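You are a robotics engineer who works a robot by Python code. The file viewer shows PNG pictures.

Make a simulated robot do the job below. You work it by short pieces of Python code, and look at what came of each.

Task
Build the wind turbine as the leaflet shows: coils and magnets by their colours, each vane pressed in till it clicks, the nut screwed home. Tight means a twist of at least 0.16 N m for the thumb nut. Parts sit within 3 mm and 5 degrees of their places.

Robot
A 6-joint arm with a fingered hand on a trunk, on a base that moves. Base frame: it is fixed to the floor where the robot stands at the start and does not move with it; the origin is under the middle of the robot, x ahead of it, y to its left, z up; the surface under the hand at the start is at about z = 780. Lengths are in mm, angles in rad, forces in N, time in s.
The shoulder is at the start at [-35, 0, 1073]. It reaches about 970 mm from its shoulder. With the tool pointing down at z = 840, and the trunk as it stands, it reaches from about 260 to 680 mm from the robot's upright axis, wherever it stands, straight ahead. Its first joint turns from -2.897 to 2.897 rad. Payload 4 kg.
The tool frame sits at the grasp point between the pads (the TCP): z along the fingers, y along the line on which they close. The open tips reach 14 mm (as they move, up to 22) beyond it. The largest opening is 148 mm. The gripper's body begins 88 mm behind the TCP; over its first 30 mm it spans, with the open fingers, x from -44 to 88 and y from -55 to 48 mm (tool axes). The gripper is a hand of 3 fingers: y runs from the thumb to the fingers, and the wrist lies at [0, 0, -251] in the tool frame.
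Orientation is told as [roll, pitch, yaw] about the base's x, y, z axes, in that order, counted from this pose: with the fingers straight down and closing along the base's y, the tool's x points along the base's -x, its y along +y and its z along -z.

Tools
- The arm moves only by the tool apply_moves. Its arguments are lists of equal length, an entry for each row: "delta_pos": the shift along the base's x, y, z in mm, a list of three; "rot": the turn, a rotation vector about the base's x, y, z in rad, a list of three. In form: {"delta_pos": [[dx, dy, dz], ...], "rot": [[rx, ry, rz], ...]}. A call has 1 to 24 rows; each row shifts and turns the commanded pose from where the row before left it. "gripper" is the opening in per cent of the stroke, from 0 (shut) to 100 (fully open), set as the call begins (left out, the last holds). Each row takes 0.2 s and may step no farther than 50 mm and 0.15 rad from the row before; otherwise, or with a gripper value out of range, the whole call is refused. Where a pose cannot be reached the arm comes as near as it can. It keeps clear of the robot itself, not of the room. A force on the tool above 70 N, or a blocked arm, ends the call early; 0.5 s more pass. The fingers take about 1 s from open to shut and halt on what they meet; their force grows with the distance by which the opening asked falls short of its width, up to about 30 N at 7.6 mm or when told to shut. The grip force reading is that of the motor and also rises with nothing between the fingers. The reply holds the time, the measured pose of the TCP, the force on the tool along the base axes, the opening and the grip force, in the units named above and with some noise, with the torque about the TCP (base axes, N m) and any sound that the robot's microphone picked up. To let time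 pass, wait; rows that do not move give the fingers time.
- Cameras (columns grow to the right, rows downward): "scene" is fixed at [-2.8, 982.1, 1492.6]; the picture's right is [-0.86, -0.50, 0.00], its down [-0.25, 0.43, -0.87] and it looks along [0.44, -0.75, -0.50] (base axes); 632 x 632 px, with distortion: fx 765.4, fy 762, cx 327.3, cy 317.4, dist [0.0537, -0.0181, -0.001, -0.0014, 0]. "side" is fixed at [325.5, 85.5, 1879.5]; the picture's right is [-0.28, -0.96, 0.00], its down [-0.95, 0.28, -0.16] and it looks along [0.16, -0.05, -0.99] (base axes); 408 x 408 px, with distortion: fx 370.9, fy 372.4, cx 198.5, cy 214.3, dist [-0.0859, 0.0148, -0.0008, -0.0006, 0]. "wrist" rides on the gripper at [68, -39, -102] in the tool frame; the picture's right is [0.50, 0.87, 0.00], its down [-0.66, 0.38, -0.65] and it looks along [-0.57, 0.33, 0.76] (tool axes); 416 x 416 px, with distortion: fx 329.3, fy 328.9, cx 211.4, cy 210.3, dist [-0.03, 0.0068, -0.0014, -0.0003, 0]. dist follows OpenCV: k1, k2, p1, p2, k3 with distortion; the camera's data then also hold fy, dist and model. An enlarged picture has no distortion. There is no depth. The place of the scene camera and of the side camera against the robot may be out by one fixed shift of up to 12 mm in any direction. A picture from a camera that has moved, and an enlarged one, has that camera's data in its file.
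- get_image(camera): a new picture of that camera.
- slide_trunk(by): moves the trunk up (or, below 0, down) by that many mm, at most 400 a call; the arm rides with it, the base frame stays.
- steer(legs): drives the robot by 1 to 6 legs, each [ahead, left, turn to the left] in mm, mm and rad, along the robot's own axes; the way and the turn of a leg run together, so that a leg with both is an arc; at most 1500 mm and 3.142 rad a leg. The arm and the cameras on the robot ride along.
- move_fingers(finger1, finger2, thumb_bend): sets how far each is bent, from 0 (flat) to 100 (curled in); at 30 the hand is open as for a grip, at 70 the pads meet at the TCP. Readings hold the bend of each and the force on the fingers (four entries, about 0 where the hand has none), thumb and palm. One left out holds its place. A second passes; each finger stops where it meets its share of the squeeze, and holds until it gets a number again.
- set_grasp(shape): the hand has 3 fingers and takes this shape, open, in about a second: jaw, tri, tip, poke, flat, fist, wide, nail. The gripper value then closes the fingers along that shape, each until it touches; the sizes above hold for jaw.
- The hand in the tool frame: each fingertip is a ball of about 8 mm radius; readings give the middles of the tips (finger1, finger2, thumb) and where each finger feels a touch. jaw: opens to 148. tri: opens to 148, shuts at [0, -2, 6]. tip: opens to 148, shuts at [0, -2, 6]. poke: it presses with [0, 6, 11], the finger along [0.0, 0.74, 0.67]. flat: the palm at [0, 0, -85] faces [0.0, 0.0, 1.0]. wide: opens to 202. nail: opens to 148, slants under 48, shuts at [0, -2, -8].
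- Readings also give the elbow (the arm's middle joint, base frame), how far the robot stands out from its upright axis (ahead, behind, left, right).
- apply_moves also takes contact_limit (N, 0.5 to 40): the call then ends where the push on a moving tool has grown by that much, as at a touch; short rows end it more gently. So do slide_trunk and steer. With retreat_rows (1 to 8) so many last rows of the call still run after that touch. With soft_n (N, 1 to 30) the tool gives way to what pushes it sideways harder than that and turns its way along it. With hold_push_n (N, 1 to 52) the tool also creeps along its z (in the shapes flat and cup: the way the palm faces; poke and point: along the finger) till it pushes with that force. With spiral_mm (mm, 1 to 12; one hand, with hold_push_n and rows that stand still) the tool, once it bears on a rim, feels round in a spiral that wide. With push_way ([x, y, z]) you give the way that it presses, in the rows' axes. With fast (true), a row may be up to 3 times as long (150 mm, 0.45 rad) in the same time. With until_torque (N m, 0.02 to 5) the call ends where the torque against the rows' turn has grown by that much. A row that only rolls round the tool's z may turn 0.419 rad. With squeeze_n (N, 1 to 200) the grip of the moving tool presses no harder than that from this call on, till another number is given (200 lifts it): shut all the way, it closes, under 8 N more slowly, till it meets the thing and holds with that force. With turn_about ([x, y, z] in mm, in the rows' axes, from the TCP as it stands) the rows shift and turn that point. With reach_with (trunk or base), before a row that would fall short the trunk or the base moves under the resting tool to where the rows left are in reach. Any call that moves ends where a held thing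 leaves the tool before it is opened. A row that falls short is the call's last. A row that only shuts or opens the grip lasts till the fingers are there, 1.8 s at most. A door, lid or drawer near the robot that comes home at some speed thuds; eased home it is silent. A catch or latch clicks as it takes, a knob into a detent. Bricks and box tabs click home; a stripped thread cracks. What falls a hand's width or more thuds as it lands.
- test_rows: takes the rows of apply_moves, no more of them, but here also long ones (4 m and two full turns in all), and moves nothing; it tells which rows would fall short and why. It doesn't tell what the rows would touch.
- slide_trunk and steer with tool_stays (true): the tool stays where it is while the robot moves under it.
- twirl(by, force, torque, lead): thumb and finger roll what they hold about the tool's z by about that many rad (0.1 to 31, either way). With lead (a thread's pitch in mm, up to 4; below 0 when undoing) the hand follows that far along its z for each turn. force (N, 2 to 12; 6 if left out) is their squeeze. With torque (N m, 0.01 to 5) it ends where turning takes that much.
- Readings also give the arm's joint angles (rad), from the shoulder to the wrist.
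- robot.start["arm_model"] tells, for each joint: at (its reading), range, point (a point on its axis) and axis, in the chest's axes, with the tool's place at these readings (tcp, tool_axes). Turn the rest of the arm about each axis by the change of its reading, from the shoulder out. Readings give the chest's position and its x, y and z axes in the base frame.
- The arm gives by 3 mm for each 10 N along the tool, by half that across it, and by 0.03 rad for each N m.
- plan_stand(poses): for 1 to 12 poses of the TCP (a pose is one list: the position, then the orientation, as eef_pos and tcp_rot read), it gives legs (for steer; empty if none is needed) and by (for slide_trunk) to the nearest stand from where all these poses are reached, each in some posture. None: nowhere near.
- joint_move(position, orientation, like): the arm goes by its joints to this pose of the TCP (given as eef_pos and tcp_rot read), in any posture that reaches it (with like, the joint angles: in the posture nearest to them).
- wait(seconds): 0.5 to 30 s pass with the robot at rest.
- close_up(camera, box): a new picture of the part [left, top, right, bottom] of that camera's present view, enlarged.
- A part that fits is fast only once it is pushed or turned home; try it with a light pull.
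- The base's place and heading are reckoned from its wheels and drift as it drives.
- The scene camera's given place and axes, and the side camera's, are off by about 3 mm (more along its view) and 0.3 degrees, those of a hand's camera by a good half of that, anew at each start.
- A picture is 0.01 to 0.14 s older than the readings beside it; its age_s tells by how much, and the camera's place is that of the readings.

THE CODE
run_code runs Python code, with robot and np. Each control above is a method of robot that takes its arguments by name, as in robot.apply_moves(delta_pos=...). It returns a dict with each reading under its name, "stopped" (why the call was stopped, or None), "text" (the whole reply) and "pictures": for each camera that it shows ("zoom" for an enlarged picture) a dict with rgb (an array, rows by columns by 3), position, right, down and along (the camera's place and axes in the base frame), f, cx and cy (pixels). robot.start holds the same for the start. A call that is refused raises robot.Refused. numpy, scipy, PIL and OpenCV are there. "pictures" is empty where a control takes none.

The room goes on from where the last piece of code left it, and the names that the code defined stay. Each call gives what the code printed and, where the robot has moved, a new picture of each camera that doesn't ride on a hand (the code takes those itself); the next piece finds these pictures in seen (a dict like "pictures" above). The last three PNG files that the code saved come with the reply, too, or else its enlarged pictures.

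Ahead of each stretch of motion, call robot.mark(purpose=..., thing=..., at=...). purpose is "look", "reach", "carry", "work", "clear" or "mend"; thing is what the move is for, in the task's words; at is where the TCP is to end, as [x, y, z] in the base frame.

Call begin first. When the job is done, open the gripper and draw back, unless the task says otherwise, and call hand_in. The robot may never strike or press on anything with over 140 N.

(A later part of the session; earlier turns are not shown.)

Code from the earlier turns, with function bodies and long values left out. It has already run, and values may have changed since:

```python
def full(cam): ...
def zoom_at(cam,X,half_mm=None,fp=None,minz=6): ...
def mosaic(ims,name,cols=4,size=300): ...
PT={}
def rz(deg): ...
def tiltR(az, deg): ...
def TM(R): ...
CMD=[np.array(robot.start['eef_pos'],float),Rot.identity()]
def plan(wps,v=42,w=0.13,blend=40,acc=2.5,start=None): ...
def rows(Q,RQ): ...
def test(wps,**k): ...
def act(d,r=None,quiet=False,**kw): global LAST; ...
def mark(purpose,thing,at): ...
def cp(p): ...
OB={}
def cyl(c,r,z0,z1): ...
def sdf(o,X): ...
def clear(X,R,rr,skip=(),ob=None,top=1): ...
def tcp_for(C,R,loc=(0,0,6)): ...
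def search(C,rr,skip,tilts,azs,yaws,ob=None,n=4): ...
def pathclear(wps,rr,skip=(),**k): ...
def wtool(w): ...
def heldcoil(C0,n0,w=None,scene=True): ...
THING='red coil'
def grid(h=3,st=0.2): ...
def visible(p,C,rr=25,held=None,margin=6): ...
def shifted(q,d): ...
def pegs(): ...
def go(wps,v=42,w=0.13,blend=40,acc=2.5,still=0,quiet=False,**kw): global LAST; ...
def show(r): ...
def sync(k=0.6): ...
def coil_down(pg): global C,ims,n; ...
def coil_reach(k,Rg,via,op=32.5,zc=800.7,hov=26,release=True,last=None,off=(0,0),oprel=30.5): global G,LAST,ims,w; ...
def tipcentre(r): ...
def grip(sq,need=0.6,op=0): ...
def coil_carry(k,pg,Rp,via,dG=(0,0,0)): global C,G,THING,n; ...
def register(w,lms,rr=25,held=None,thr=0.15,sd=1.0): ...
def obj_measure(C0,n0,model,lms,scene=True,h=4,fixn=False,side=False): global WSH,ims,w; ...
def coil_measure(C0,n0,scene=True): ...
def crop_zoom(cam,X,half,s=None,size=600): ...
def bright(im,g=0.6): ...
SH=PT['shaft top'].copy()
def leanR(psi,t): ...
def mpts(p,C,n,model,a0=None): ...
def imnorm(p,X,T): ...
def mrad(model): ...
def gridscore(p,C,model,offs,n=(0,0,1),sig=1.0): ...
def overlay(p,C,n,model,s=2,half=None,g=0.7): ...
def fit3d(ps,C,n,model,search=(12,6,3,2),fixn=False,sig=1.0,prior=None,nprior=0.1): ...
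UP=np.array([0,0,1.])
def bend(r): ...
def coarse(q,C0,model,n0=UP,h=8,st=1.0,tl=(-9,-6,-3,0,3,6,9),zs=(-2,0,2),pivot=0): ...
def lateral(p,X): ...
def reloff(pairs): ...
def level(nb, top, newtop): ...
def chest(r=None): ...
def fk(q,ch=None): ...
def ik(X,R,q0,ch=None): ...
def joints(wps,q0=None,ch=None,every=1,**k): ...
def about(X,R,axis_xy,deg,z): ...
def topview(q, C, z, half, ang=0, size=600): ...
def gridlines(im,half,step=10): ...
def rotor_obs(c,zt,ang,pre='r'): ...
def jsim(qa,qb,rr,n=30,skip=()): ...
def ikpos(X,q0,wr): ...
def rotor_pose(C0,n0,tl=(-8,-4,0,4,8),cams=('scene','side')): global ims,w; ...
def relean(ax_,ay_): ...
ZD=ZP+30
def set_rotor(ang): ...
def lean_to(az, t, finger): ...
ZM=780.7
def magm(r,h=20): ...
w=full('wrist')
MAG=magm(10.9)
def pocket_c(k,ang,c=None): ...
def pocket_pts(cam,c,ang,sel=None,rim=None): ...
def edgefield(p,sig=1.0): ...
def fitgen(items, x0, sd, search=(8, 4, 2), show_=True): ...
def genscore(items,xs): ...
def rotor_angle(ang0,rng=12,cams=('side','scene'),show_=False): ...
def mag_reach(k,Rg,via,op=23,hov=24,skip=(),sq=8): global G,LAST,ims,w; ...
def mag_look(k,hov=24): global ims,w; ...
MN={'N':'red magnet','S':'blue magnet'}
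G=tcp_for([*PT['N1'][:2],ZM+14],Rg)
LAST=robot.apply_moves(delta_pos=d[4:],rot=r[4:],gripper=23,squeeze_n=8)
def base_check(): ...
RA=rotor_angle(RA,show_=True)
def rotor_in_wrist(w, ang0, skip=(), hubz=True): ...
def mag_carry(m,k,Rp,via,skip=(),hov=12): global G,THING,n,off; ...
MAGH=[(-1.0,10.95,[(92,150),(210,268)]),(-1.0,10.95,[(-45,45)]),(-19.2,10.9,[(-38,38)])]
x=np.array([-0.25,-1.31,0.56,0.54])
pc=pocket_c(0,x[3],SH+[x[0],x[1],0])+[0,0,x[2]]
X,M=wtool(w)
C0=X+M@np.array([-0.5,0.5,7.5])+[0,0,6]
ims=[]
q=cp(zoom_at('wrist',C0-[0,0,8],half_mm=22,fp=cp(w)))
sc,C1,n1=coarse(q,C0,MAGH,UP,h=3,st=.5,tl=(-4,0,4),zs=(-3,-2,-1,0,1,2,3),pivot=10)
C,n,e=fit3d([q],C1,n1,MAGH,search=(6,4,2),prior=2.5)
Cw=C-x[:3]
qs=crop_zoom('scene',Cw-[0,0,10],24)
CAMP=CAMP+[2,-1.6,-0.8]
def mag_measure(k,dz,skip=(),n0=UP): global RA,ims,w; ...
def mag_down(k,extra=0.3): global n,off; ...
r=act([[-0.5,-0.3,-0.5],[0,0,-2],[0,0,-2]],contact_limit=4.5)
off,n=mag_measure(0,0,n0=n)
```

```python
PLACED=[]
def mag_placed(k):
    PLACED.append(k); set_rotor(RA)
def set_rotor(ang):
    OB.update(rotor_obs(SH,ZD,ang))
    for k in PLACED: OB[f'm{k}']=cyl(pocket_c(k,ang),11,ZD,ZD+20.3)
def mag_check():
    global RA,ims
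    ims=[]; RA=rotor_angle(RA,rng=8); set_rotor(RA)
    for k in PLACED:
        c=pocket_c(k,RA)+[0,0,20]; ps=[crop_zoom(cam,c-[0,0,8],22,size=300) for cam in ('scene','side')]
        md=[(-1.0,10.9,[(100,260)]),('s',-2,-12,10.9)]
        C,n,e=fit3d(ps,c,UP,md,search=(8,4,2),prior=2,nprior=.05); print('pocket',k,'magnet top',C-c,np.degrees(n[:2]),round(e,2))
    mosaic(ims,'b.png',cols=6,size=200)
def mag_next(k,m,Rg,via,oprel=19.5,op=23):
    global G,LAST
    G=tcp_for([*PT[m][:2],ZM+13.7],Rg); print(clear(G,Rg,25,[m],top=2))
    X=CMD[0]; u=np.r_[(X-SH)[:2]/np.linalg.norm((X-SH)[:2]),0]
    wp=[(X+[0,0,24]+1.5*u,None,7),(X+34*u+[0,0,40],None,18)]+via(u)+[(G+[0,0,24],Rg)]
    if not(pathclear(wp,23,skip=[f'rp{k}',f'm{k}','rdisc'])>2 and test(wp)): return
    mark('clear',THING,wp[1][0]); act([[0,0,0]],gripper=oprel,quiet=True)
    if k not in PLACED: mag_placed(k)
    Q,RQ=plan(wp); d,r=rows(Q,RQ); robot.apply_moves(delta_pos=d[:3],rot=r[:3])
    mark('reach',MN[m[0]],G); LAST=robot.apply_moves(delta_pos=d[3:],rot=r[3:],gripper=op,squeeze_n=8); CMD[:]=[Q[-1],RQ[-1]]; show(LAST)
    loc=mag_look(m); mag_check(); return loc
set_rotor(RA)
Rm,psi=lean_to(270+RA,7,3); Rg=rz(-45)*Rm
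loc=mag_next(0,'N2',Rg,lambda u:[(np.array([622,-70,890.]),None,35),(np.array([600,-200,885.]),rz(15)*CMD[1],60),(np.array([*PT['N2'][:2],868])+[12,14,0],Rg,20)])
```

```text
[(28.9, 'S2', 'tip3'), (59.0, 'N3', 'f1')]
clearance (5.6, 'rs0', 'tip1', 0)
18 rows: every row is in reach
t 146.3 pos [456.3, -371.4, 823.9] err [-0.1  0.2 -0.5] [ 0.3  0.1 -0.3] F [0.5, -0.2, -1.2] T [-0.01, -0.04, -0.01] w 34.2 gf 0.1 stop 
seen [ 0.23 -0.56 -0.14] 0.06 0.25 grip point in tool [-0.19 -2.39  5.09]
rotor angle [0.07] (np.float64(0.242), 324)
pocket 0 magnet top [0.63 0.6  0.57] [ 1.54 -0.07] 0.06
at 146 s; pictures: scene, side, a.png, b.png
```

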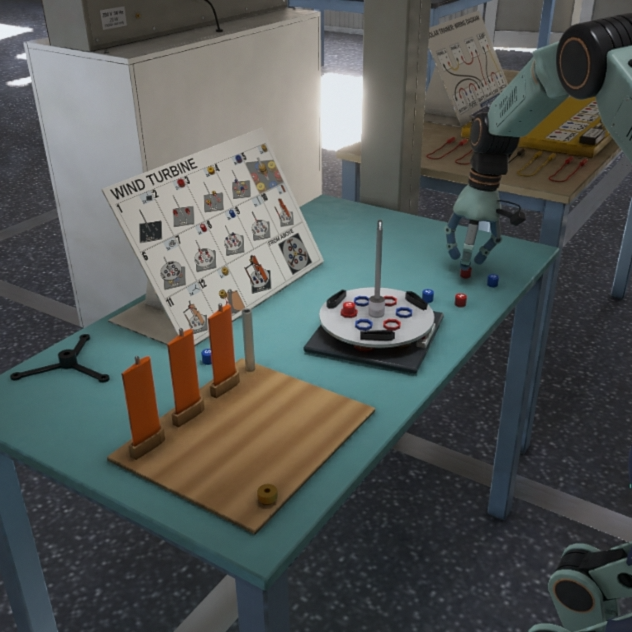

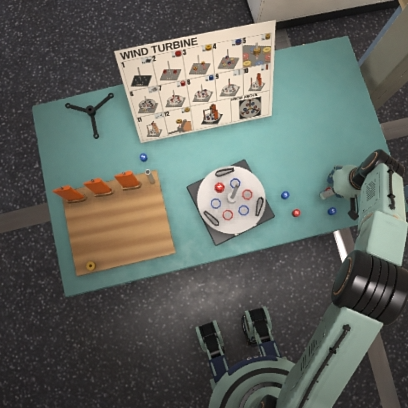

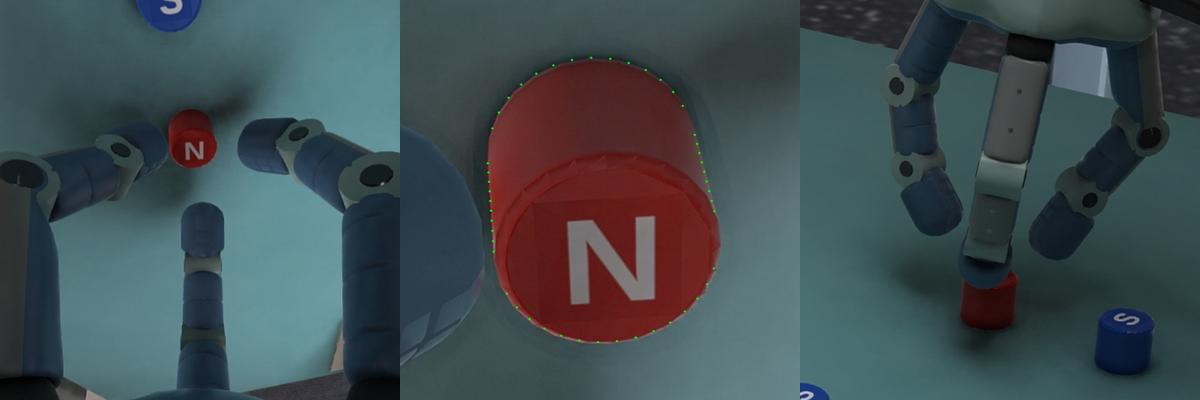

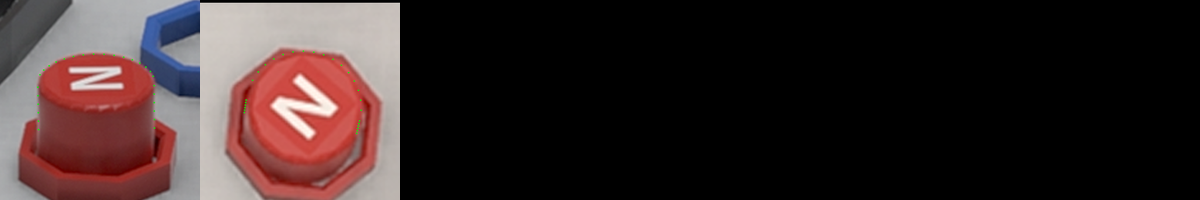

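```python
G=G+TM(Rg)@((loc-[0,0,6.3])*0.5)
Rm,psi=lean_to(270+RA,7,3)
mag_carry('N2',4,Rm,lambda G,H:[(G+[2,4,62],None,30),(H+[-6,-60,26],Rm,30),(H+[0,-14,18],Rm,10)])
```

```text
clearance (5.3, 'shaft', 'body', 11)
12 rows: every row is in reach
at the pocket [(4.8, 'rdisc', 'tip3'), (5.0, 'rs2', 'tip3'), (5.3, 'shaft', 'body')]
t 147.6 pos [455.6, -372.1, 799.8] err [-0.   0.4 -1. ] [ 0.3  0.1 -0.3] F [-0.4, 0.4, -0.5] T [0.0, 0.04, -0.02] w 34.2 gf 0.0 stop 
grip t 149.1 w 18.2 gf 5.2 [[13.5, 8.0, 4.8], [-14.8, 9.4, 5.6], [0.0, -16.4, 6.0]] [4.7, 5.4, 0.0, 0.0, 5.4, 0.0] (array([-1.07,  0.13]), np.float64(16.563717137275077))
t 151.9 pos [510.7, -122.8, 855.6] err [ 1.   0.5 -1. ] [ 0.3  0.2 -0.1] F [0.2, 0.7, -0.8] T [0.01, 0.01, 0.0] w 17.0 gf 5.5 stop 
[[13.5, 8.0, 4.8], [-14.8, 9.4, 5.6], [0.0, -16.4, 6.0]] [3.9, 5.8, 0.0, 0.0, 5.2, 0.1] (array([-1.07,  0.13]), np.float64(16.563717137275077))
rotor angle [-0.12] (np.float64(0.231), 268)
rotor in wrist view [-0.4   0.26  1.36 -0.15] (np.float64(0.068), 322)
magnet tilt [ 1.25 -3.76] 0.03 0.25 bottom over pocket floor [ 1.23  3.63 11.62] in tool [-0.7   0.37  5.65]
at 152 s; pictures: scene, side, a.png
```

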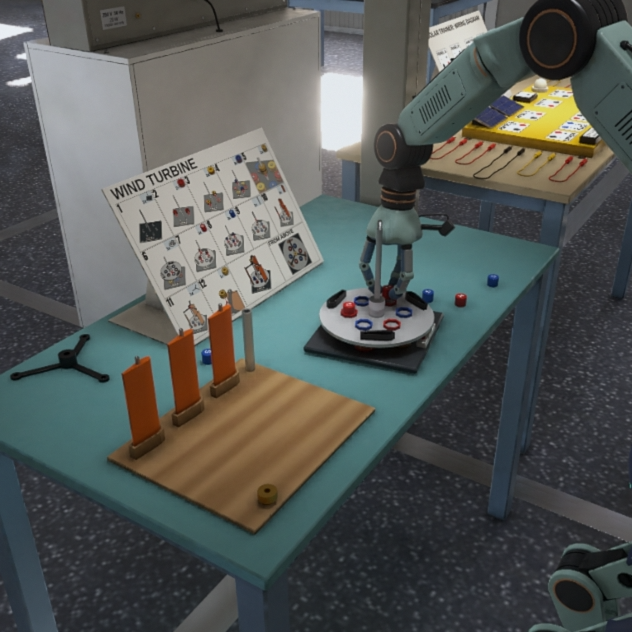

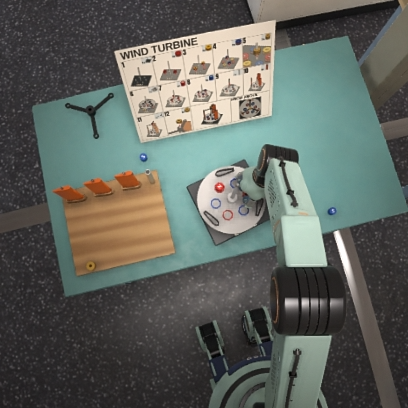

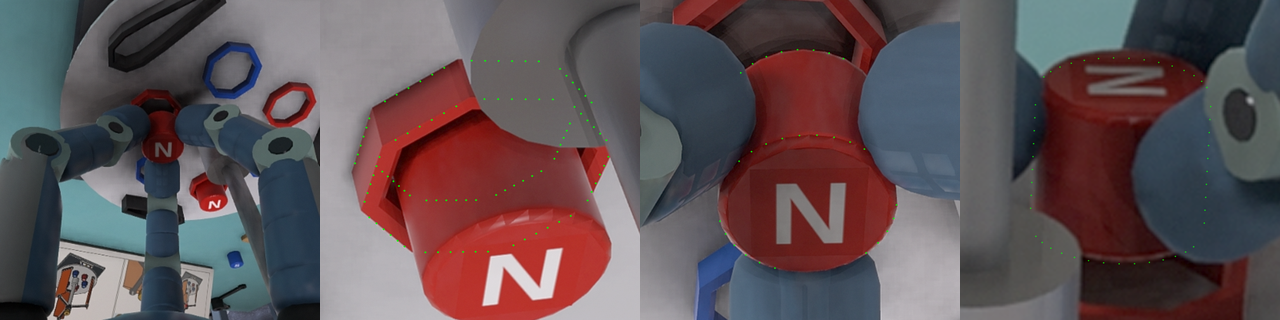

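```python
def mag_measure(k,dz,skip=(),n0=UP):
    global w,ims,RA
    w=full('wrist'); ims=[w['rgb']]
    RA=rotor_angle(RA,rng=4); x=rotor_in_wrist(w,RA,skip); ims=ims[:1]
    pc=pocket_c(k,x[3],SH+[x[0],x[1],0])+[0,0,x[2]]; X,M=wtool(w); c,_=tipcentre(LAST); C0=X+M@np.array([*c,6.5])+[0,0,6]
    q=cp(zoom_at('wrist',C0-[0,0,8],half_mm=22,fp=cp(w))); sc,C1,n1=coarse(q,C0,MAGH,n0,h=2.5,st=.5,tl=(-4,0,4),zs=(-2,-1,0,1,2),pivot=10)
    C,n,e=fit3d([q],C1,n1,MAGH,search=(6,4,2),prior=2.5)
    Cw=C-x[:3]; qs=crop_zoom('scene',Cw-[0,0,10],24); v=(C-q['position'])/np.linalg.norm(C-q['position']); t=np.arange(-2.5,2.6,.1)
    s=gridscore(qs,Cw,MAG,np.outer(t,v),n,sig=2); tb=t[s.argmax()]; print('along the wrist ray by the scene view',round(tb,1),s.max().round(2),np.median(s).round(2))
    ims.append(overlay(qs,Cw+tb*v,n,MAG)); C=C+0.6*tb*v
    off=C-20*n-pc; print('magnet tilt',np.degrees(n[:2]),round(e,2),round(sc,2),'bottom over pocket floor',off,'in tool',M.T@(C-6*n-X))
    mosaic(ims,'a.png',cols=3,size=360); return off,n
def mag_down(k,extra=0.0):
    global ims
    if np.linalg.norm(off[:2])>5: print('too far'); return
    d=-off[:2]-3*n[:2]; P1=CMD[0]+[*d,-2.5]; P2=CMD[0]+[*d,-off[2]-extra]; z0=CMD[0][2]
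    r=go([(P1,None,1.5),(P2,None)],contact_limit=4.5,v=4,acc=1); print(r['finger forces'],'left to go',round(CMD[0][2]-P2[2],1))
    w=full('wrist'); c=pocket_c(k,RA)+[0,0,10]
    mosaic([bright(zoom_at('wrist',c,half_mm=26,fp=cp(w))['rgb']),bright(crop_zoom('scene',c,26)['rgb'])],'b.png',cols=2,size=400)
off,n=mag_measure(4,12,n0=n)
mag_down(4)
```

```text
rotor angle [-0.09] (np.float64(0.223), 304)
rotor in wrist view [-0.41  0.27  1.35 -0.14] (np.float64(0.064), 319)
along the wrist ray by the scene view -1.7 0.15 0.07
magnet tilt [5.57 0.73] 0.06 0.24 bottom over pocket floor [ 0.59  2.81 11.55] in tool [-1.11  0.65  5.8 ]
t 153.2 pos [508.7, -126.4, 845.8] err [-0.1 -0.2  0.8] [ 0.4  0.1 -0.1] F [0.1, -0.2, 1.9] T [-0.04, 0.0, 0.03] w 16.9 gf 5.1 stop 
[4.6, 5.5, 0.0, 0.1, 7.4, 0.0] left to go 0.0
at 153 s; pictures: scene, side, a.png, b.png
```

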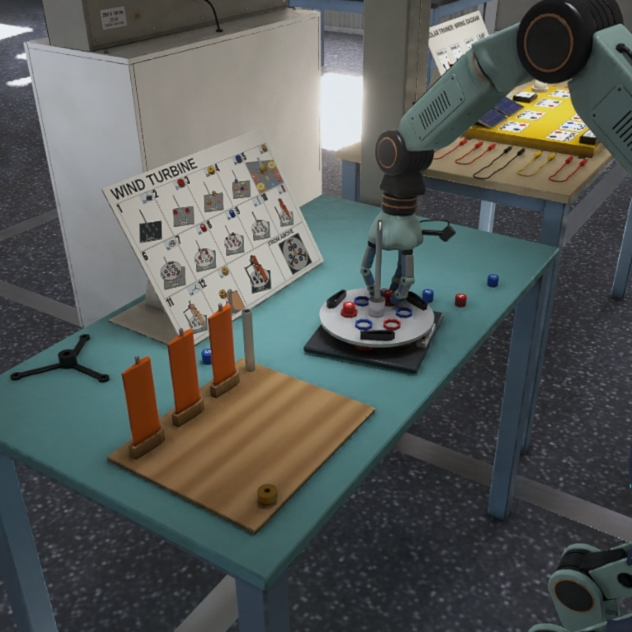

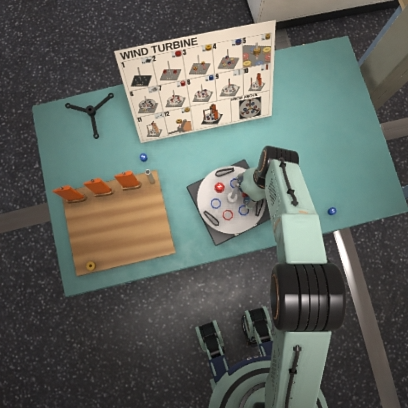

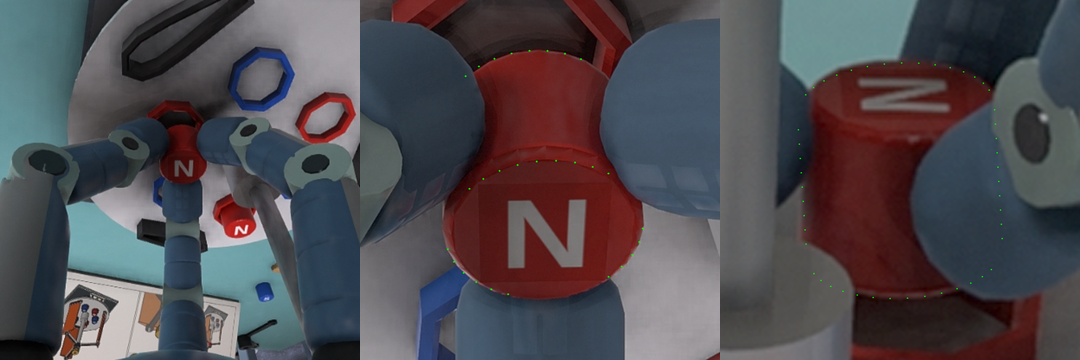

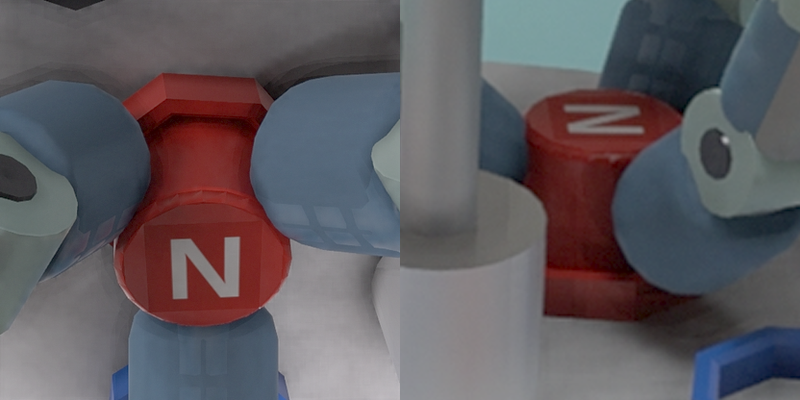

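```python
MAGH=[(-1.0,10.95,[(92,150),(210,268)]),(-1.0,10.95,[(-45,45)]),(0,9.95,[(-60,60)]),(-19.2,10.9,[(-38,38)])]
Rm,psi=lean_to(150+RA,7,1); Rg=rz(0)*Rm
loc=mag_next(4,'N3',Rg,lambda u:[(np.array([*PT['N3'][:2],872])+[14,14,0],Rg,20)])
```

```text
[(10.6, 'S1', 'tip2'), (48.8, 'rdisc', 'f2')]
clearance (3.1, 'rs2', 'tip3', 0)
8 rows: every row is in reach
t 156.9 pos [420.0, -252.8, 823.8] err [-1.   0.8 -0.6] [0.2 0.  0.1] F [-1.2, 0.2, 0.0] T [0.01, 0.0, 0.0] w 32.6 gf 0.2 stop 
seen [-0.19  1.04  0.07] 0.06 0.25 grip point in tool [ 0.99 -1.77  4.5 ]
rotor angle [0.01] (np.float64(0.232), 317)
pocket 0 magnet top [0.55 0.7  0.43] [0.87 0.47] 0.05
pocket 4 magnet top [ 0.18 -0.29 -0.7 ] [-2.91  5.3 ] 0.05
at 157 s; pictures: scene, side, a.png, b.png
```

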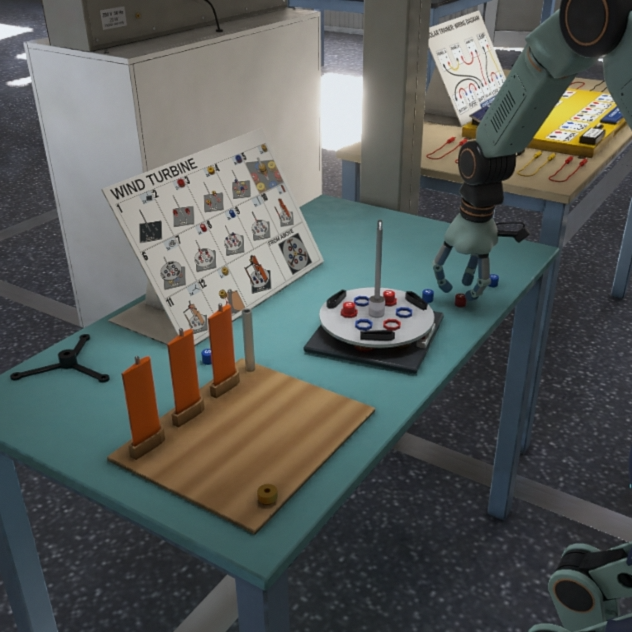

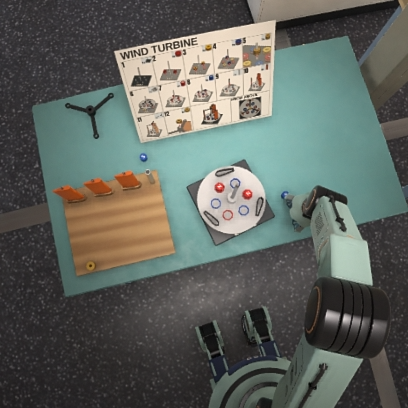

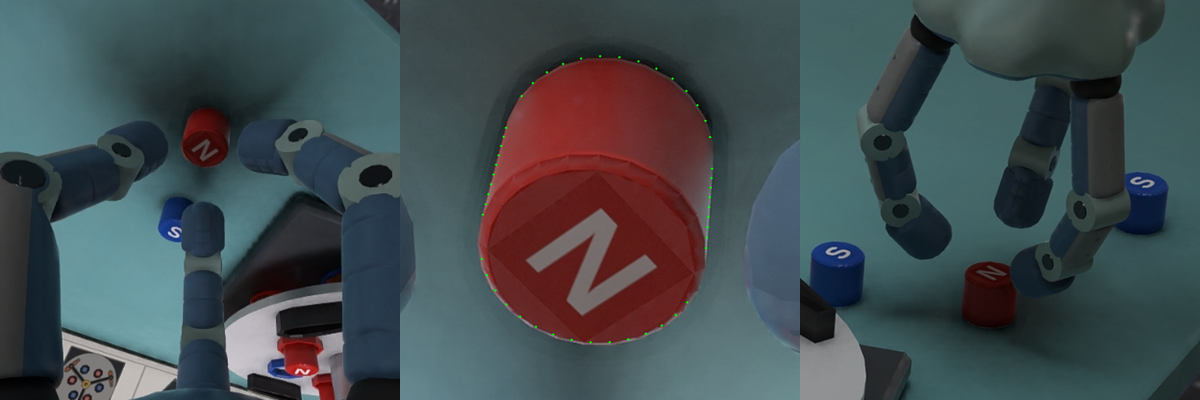

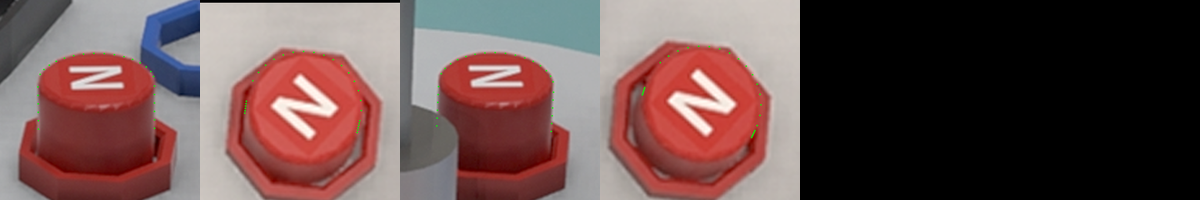

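```python
G=G+TM(Rg)@((loc-[0,0,6.0])*0.5)
Rm,psi=lean_to(150+RA,7,1)
mag_carry('N3',2,Rm,lambda G,H:[(G+[-2,2,66],None,30),(np.array([405,-100,882.]),None,40),(H+[-24,8,22],Rm,16)])
```

```text
clearance (5.8, 'shaft', 'body', 9)
10 rows: every row is in reach
at the pocket [(4.3, 'rs1', 'tip1'), (4.8, 'rdisc', 'tip1'), (5.8, 'shaft', 'body')]
t 158.3 pos [420.2, -255.4, 800.7] err [-0.2 -0.9 -0.4] [0.2 0.  0.2] F [-0.7, -0.2, -0.2] T [0.01, 0.03, 0.0] w 32.6 gf 0.1 stop 
grip t 159.4 w 16.1 gf 7.0 [[16.3, 8.4, 5.4], [-14.3, 8.8, 6.2], [-0.2, -14.9, 4.7]] [5.6, 6.2, 0.1, 0.1, 6.3, 0.0] (array([0.91, 1.81]), np.float64(16.742301564301574))
t 162.0 pos [468.4, -53.0, 856.0] err [ 0.3 -1.5 -0.6] [0.2 0.1 0.1] F [-0.8, 0.4, -0.4] T [0.01, -0.01, -0.01] w 17.0 gf 5.5 stop 
[[16.3, 8.4, 5.4], [-14.3, 7.3, 6.0], [-0.6, -16.2, 6.2]] [4.9, 5.6, 0.1, 0.0, 5.3, 0.0] (array([1.26, 0.63]), np.float64(16.92997298408058))
rotor angle [-0.12] (np.float64(0.229), 200)
rotor in wrist view [-0.16  1.49  0.74  0.11] (np.float64(0.062), 290)
along the wrist ray by the scene view -1.8 0.18 0.09
magnet tilt [-1.03  1.17] 0.04 0.24 bottom over pocket floor [ 0.75 -0.01 12.06] in tool [1.19 1.05 5.34]
at 162 s; pictures: scene, side, a.png
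```

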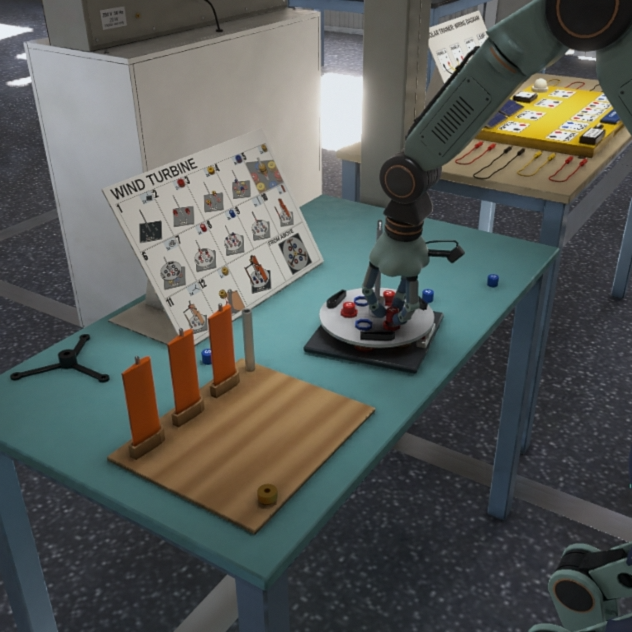

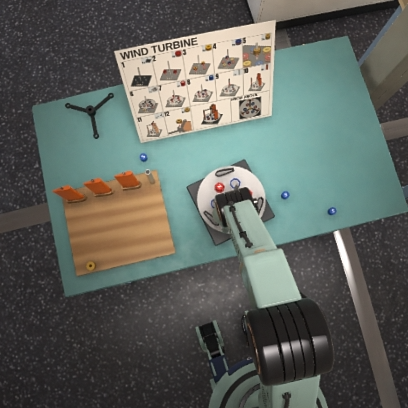

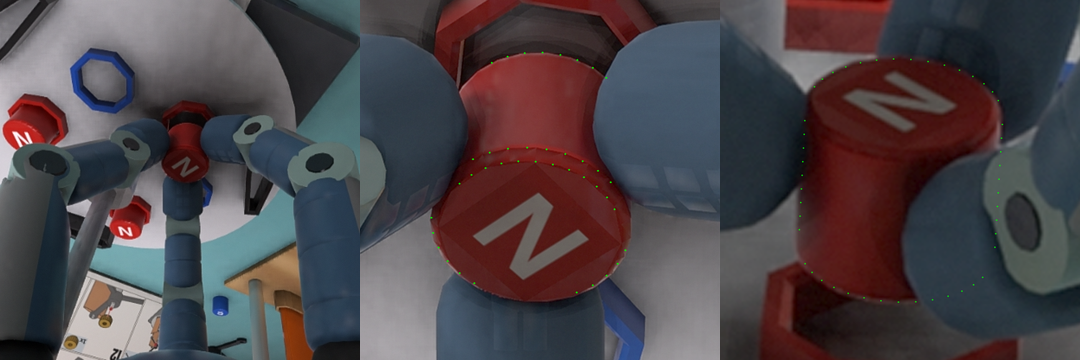

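```python
MAGH=[(-1.0,10.8,[(92,150),(210,268)]),(-1.0,10.8,[(-45,45)]),(0,9.8,[(-60,60)]),(-19.2,10.75,[(-38,38)])]
off=off+[-0.45,-0.2,0.55]
mag_down(2,extra=-0.5)
mag_placed(2)
for k in (1,3,5):
    az=30+60*k+RA; c=pocket_c(k,RA); res=[]
    for t in (5,7):
        for psi in range(-200,66,5):
            R=tiltR(az,t)*rz(psi); res.append((clear(tcp_for(c+[0,0,16.5],R),R,21,[f'rp{k}','rdisc']),t,psi))
    res.sort(key=lambda a:-a[0][0]); print(k,res[:8])
```

```text
t 163.2 pos [467.5, -51.2, 845.9] err [-0.3  0.1  1.5] [ 0.2  0.  -0.1] F [-0.2, 0.5, 1.5] T [0.06, 0.0, 0.01] w 17.0 gf 5.7 stop 
[7.5, 5.6, 0.0, 0.1, 5.4, 0.0] left to go 0.0
1 [((5.9, 'rhub', 'tip2'), 7, -85), ((5.5, 'm2', 'tip1'), 7, 35), ((5.4, 'rhub', 'tip2'), 5, -85), ((5.2, 'm2', 'tip1'), 5, 35), ((5.1, 'rhub', 'tip3'), 7, 30), ((4.4, 'rhub', 'tip3'), 5, 30), ((4.2, 'm0', 'tip2'), 7, -80), ((3.7, 'm0', 'tip2'), 5, -80)]
3 [((5.9, 'rhub', 'tip2'), 7, 35), ((5.5, 'm4', 'tip2'), 7, -85), ((5.4, 'rhub', 'tip2'), 5, 35), ((5.2, 'm4', 'tip2'), 5, -85), ((4.2, 'm2', 'tip2'), 7, 40), ((3.7, 'm2', 'tip2'), 5, 40), ((3.6, 'm4', 'tip1'), 7, -200), ((3.6, 'm4', 'tip2'), 7, -80)]
5 [((5.5, 'm0', 'tip1'), 7, -85), ((5.5, 'm0', 'tip2'), 7, 35), ((5.2, 'm0', 'tip1'), 5, -85), ((5.2, 'm0', 'tip2'), 5, 35), ((5.1, 'rhub', 'tip3'), 7, -90), ((4.4, 'rhub', 'tip3'), 5, -90), ((4.2, 'm4', 'tip2'), 7, -200), ((3.7, 'm4', 'tip2'), 5, -200)]
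at 163 s; pictures: scene, side, b.png
```

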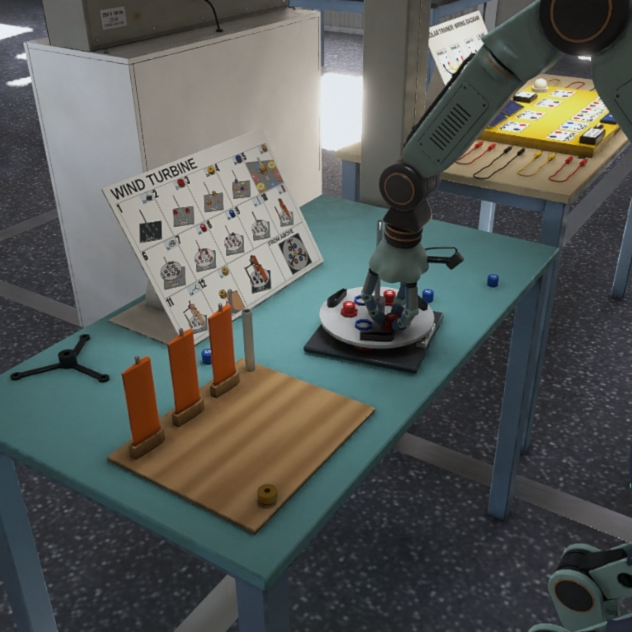

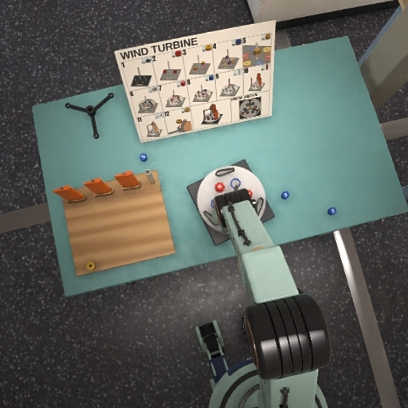

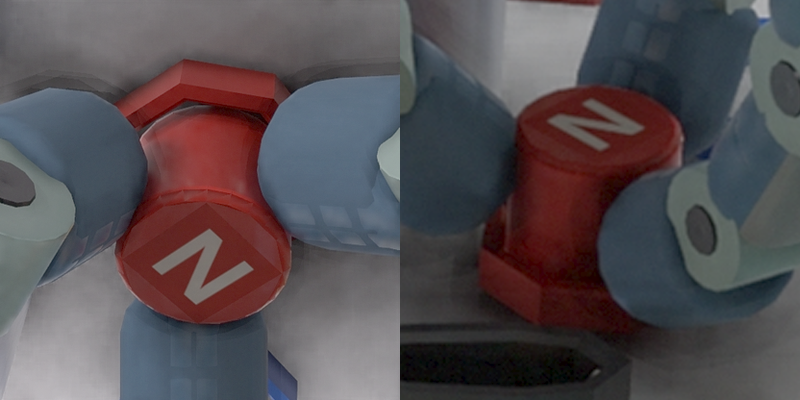

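```python
def mag_next(k,m,Rg,via,oprel=19.5,op=23):
    global G,LAST
    G=tcp_for([*PT[m][:2],ZM+14.3],Rg); print(clear(G,Rg,25,[m],top=2))
    X=CMD[0]; u=np.r_[(X-SH)[:2]/np.linalg.norm((X-SH)[:2]),0]
    wp=[(X+[0,0,26]+1.0*u,None,6),(X+34*u+[0,0,42],None,18)]+via(u)+[(G+[0,0,24],Rg)]
    if not(pathclear(wp,23,skip=[f'rp{k}',f'm{k}','rdisc'])>1 and test(wp)): return
    mark('clear',THING,wp[1][0]); act([[0,0,0]],gripper=oprel,quiet=True)
    if k not in PLACED: mag_placed(k)
    Q,RQ=plan(wp); d,r=rows(Q,RQ); robot.apply_moves(delta_pos=d[:3],rot=r[:3])
    mark('reach',MN[m[0]],G); LAST=robot.apply_moves(delta_pos=d[3:],rot=r[3:],gripper=op,squeeze_n=8); CMD[:]=[Q[-1],RQ[-1]]; show(LAST)
    loc=mag_look(m); mag_check(); return loc
Rg=tiltR(210+RA,5)*rz(34+RA)
loc=mag_next(2,'S2',Rg,lambda u:[(np.array([402,-120,888.]),None,40),(np.array([*PT['S2'][:2],868])+[0,22,0],Rg,22)])
```

```text
[(87.2, 'S1', 'f2'), (147.3, 'rdisc', 'f2')]
clearance (5.0, 'shaft', 'body', 0)
13 rows: would fall short: row 11 (row 11: joint 6 at its end (1 is at the shoulder); short by 12.0 mm and 0.035 rad; another posture of the arm reaches the last pose; with reach_with the robot looks for a place from which the rows are in reach)
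at 163 s; pictures: scene, side
```

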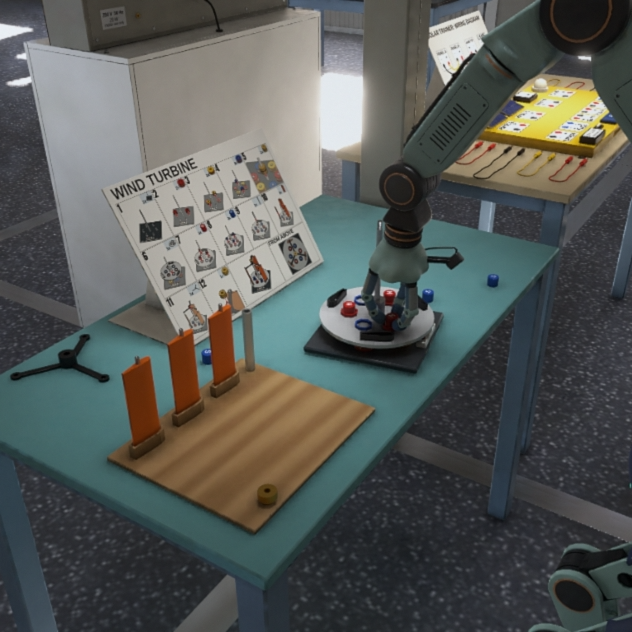

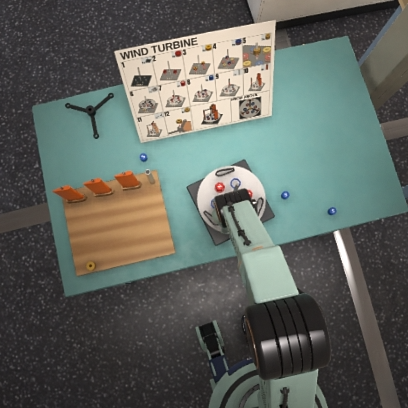

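```python
Rg=rz(-34)*tiltR(210+RA,5)*rz(34+RA)
loc=mag_next(2,'S2',Rg,lambda u:[(np.array([402,-120,888.]),None,40),(np.array([*PT['S2'][:2],868])+[0,22,0],Rg,22)])
```

```text
[(91.0, 'S1', 'f2'), (159.0, 'rdisc', 'f2')]
clearance (5.0, 'shaft', 'body', 0)
13 rows: every row is in reach
t 167.7 pos [395.8, -362.3, 824.4] err [ 0.1 -0.9 -0.6] [0.1 0.3 0. ] F [-1.0, -0.2, 0.0] T [-0.01, 0.02, -0.01] w 33.0 gf 0.2 stop 
seen [0.29 0.51 0.13] 0.06 0.25 grip point in tool [ 0.69 -1.14  5.54]
rotor angle [-0.56] (np.float64(0.225), 328)
pocket 0 magnet top [0.53 0.67 0.52] [ 0.66 -0.01] 0.06
pocket 4 magnet top [ 0.27 -0.23 -0.48] [-2.32  4.55] 0.05
pocket 2 magnet top [0.14 0.73 0.63] [0.19 1.78] 0.05
at 168 s; pictures: scene, side, a.png, b.png
```

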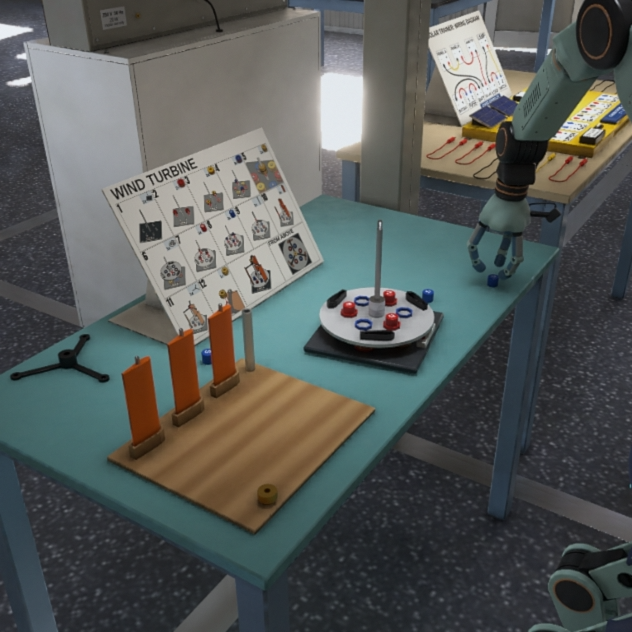

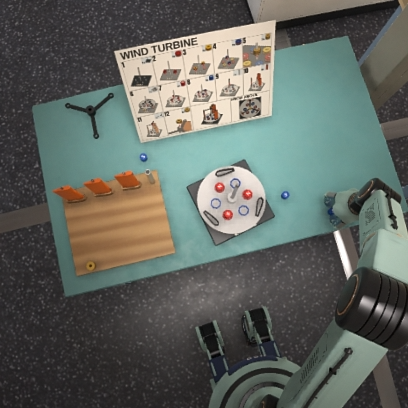

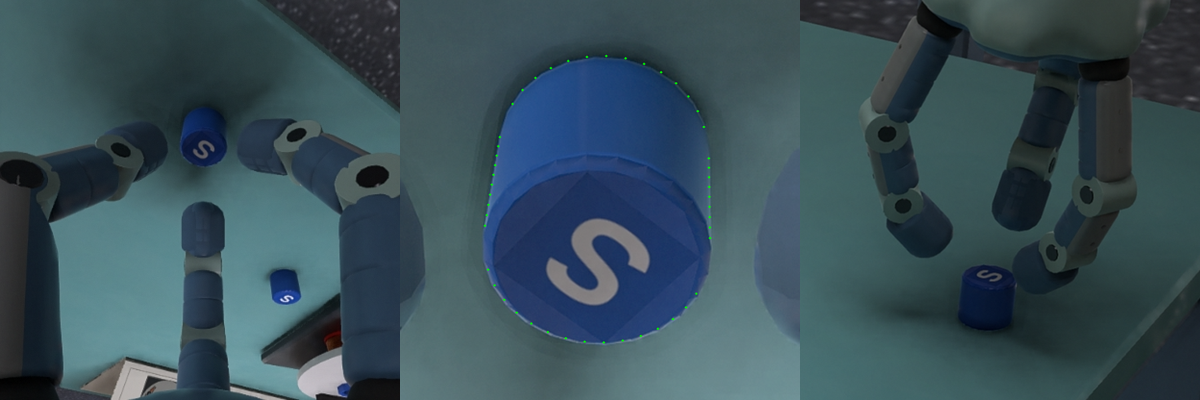

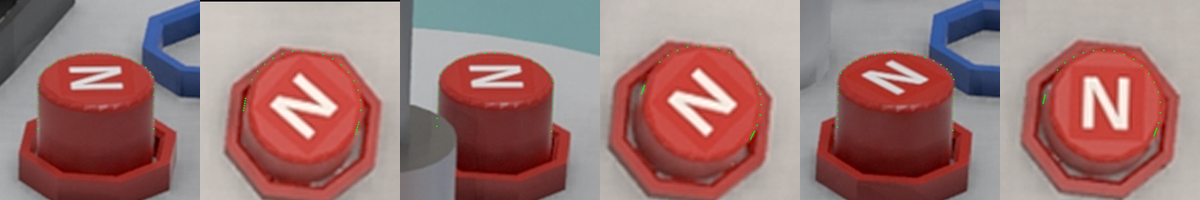

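```python
G=G+TM(Rg)@((loc-[0,0,6.0])*0.5)
Rm=tiltR(210+RA,5)*rz(34+RA)
mag_carry('S2',3,Rm,lambda G,H:[(G+[2,4,66],None,30),(H+[-50,-70,28],rz(-6)*Rm,35),(H+[-14,-9,20],Rm,10)])
```

```text
clearance (7.0, 'shaft', 'body', 10)
11 rows: every row is in reach
at the pocket [(4.5, 'rhub', 'tip2'), (5.5, 'm2', 'tip2'), (5.8, 'rdisc', 'tip1')]
t 169.1 pos [395.7, -361.6, 802.5] err [0.3 0.4 1.3] [-0.2  0.2 -0. ] F [-0.4, 0.8, -0.6] T [-0.01, 0.0, 0.01] w 33.0 gf 0.1 stop 
grip t 170.2 w 17.1 gf 5.5 [[14.4, 8.5, 6.4], [-15.1, 7.7, 6.5], [-0.7, -16.4, 6.6]] [5.2, 4.9, 0.0, 0.0, 4.8, 0.1] (array([-0.14,  0.29]), np.float64(16.697245621260496))
t 172.9 pos [467.3, -98.7, 856.5] err [-0.1 -0.3 -0.1] [-0.1  0.1  0.1] F [0.3, -0.2, -0.5] T [0.01, 0.01, -0.03] w 18.3 gf 7.3 stop 
[[14.4, 8.5, 6.4], [-13.5, 7.7, 5.5], [0.2, -17.1, 5.2]] [7.1, 6.8, 0.0, 0.1, 6.3, 0.1] (array([ 0.7 , -0.64]), np.float64(16.46821932371189))
rotor angle [-0.52] (np.float64(0.212), 240)
rotor in wrist view [-0.8   0.64  0.41 -0.45] (np.float64(0.059), 296)
along the wrist ray by the scene view 0.4 0.13 0.06
magnet tilt [-0.85 -1.21] 0.03 0.25 bottom over pocket floor [ 1.05  0.99 12.25] in tool [ 0.47 -0.75  5.14]
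at 173 s; pictures: scene, side, a.png
```

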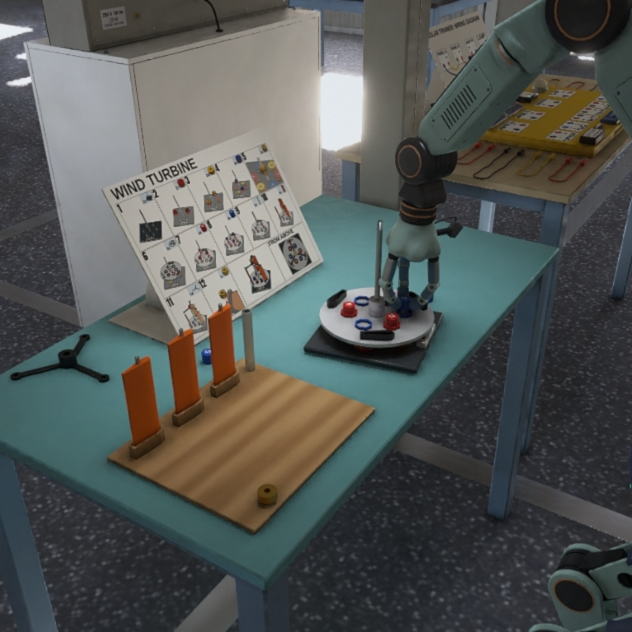

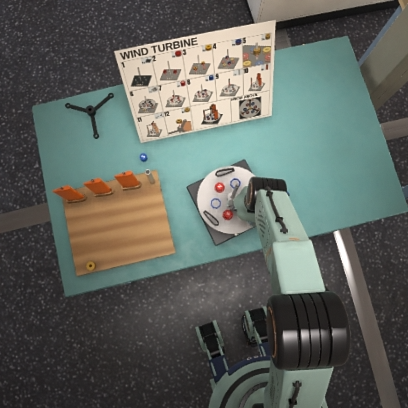

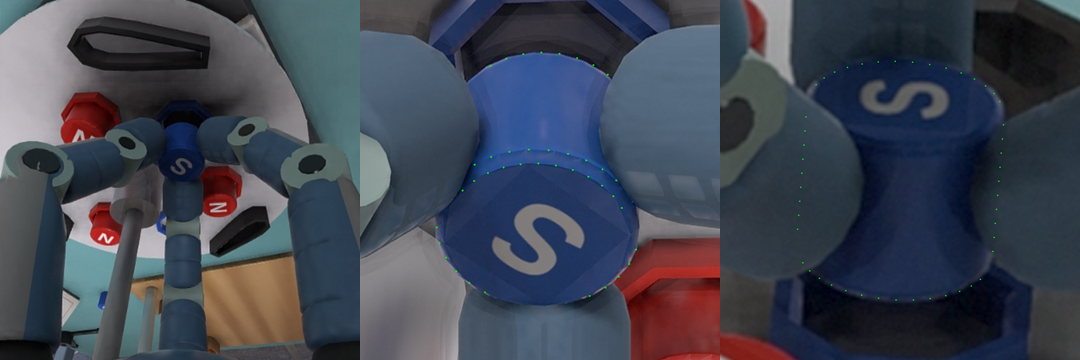

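```python
mag_down(3,extra=-0.5)
```

```text
t 174.3 pos [465.6, -100.5, 845.0] err [-0.8 -1.1  0.2] [0.1 0.1 0.1] F [-1.1, 0.9, 0.7] T [0.01, 0.01, 0.01] w 19.0 gf 8.0 stop 
[8.8, 7.2, 0.0, 0.0, 7.2, 0.1] left to go 0.0
at 174 s; pictures: scene, side, b.png
```

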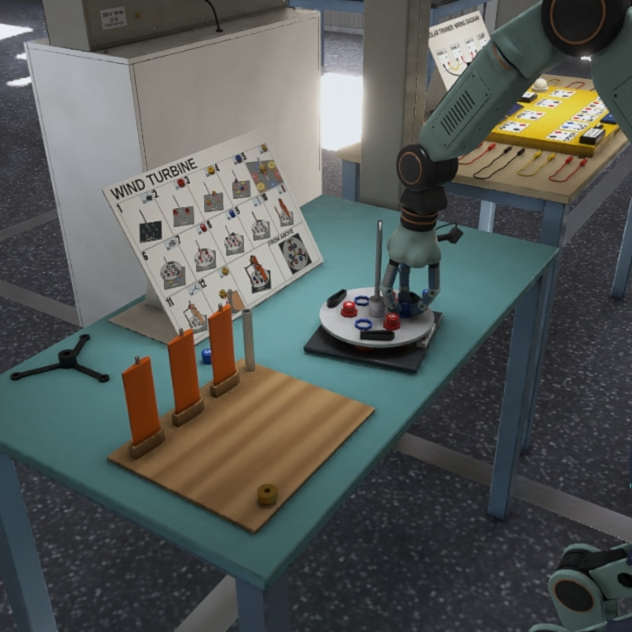

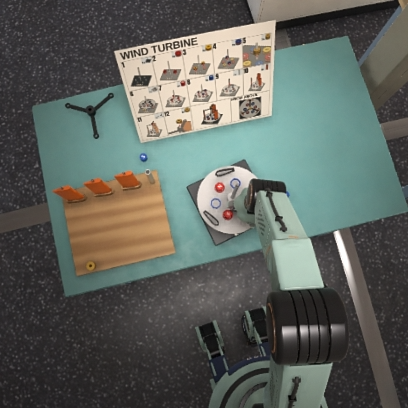

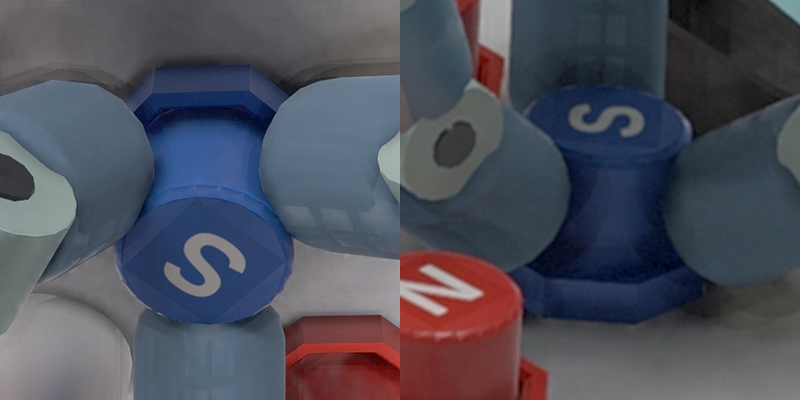

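```python
Rg=tiltR(330+RA,5)*rz(33+RA)
loc=mag_next(3,'S1',Rg,lambda u:[(np.array([450,-190,886.]),None,30),(np.array([*PT['S1'][:2],866])+[-4,4,0],Rg,16)])
```

```text
[(11.9, 'rdisc', 'f2'), (24.8, 'rs2', 'f2')]
clearance (5.2, 'rhub', 'tip2', 0)
8 rows: every row is in reach
t 177.7 pos [482.2, -241.3, 825.2] err [-0.9 -1.8  0.2] [-0.1  0.2  0.2] F [-0.3, 0.1, -0.9] T [-0.03, 0.0, 0.02] w 33.9 gf 0.1 stop 
seen [-0.24  1.79 -0.19] 0.03 0.25 grip point in tool [ 1.17 -0.44  5.22]
rotor angle [-0.6] (np.float64(0.219), 365)
pocket 0 magnet top [0.48 0.64 0.48] [ 0.33 -0.09] 0.07
pocket 4 magnet top [ 0.5  -0.14 -0.49] [-2.21  4.63] 0.04
pocket 2 magnet top [0.09 1.18 0.75] [0.43 2.64] 0.05
pocket 3 magnet top [-0.11  0.78  0.  ] [-1.4  5.4] 0.05
at 178 s; pictures: scene, side, a.png, b.png
```

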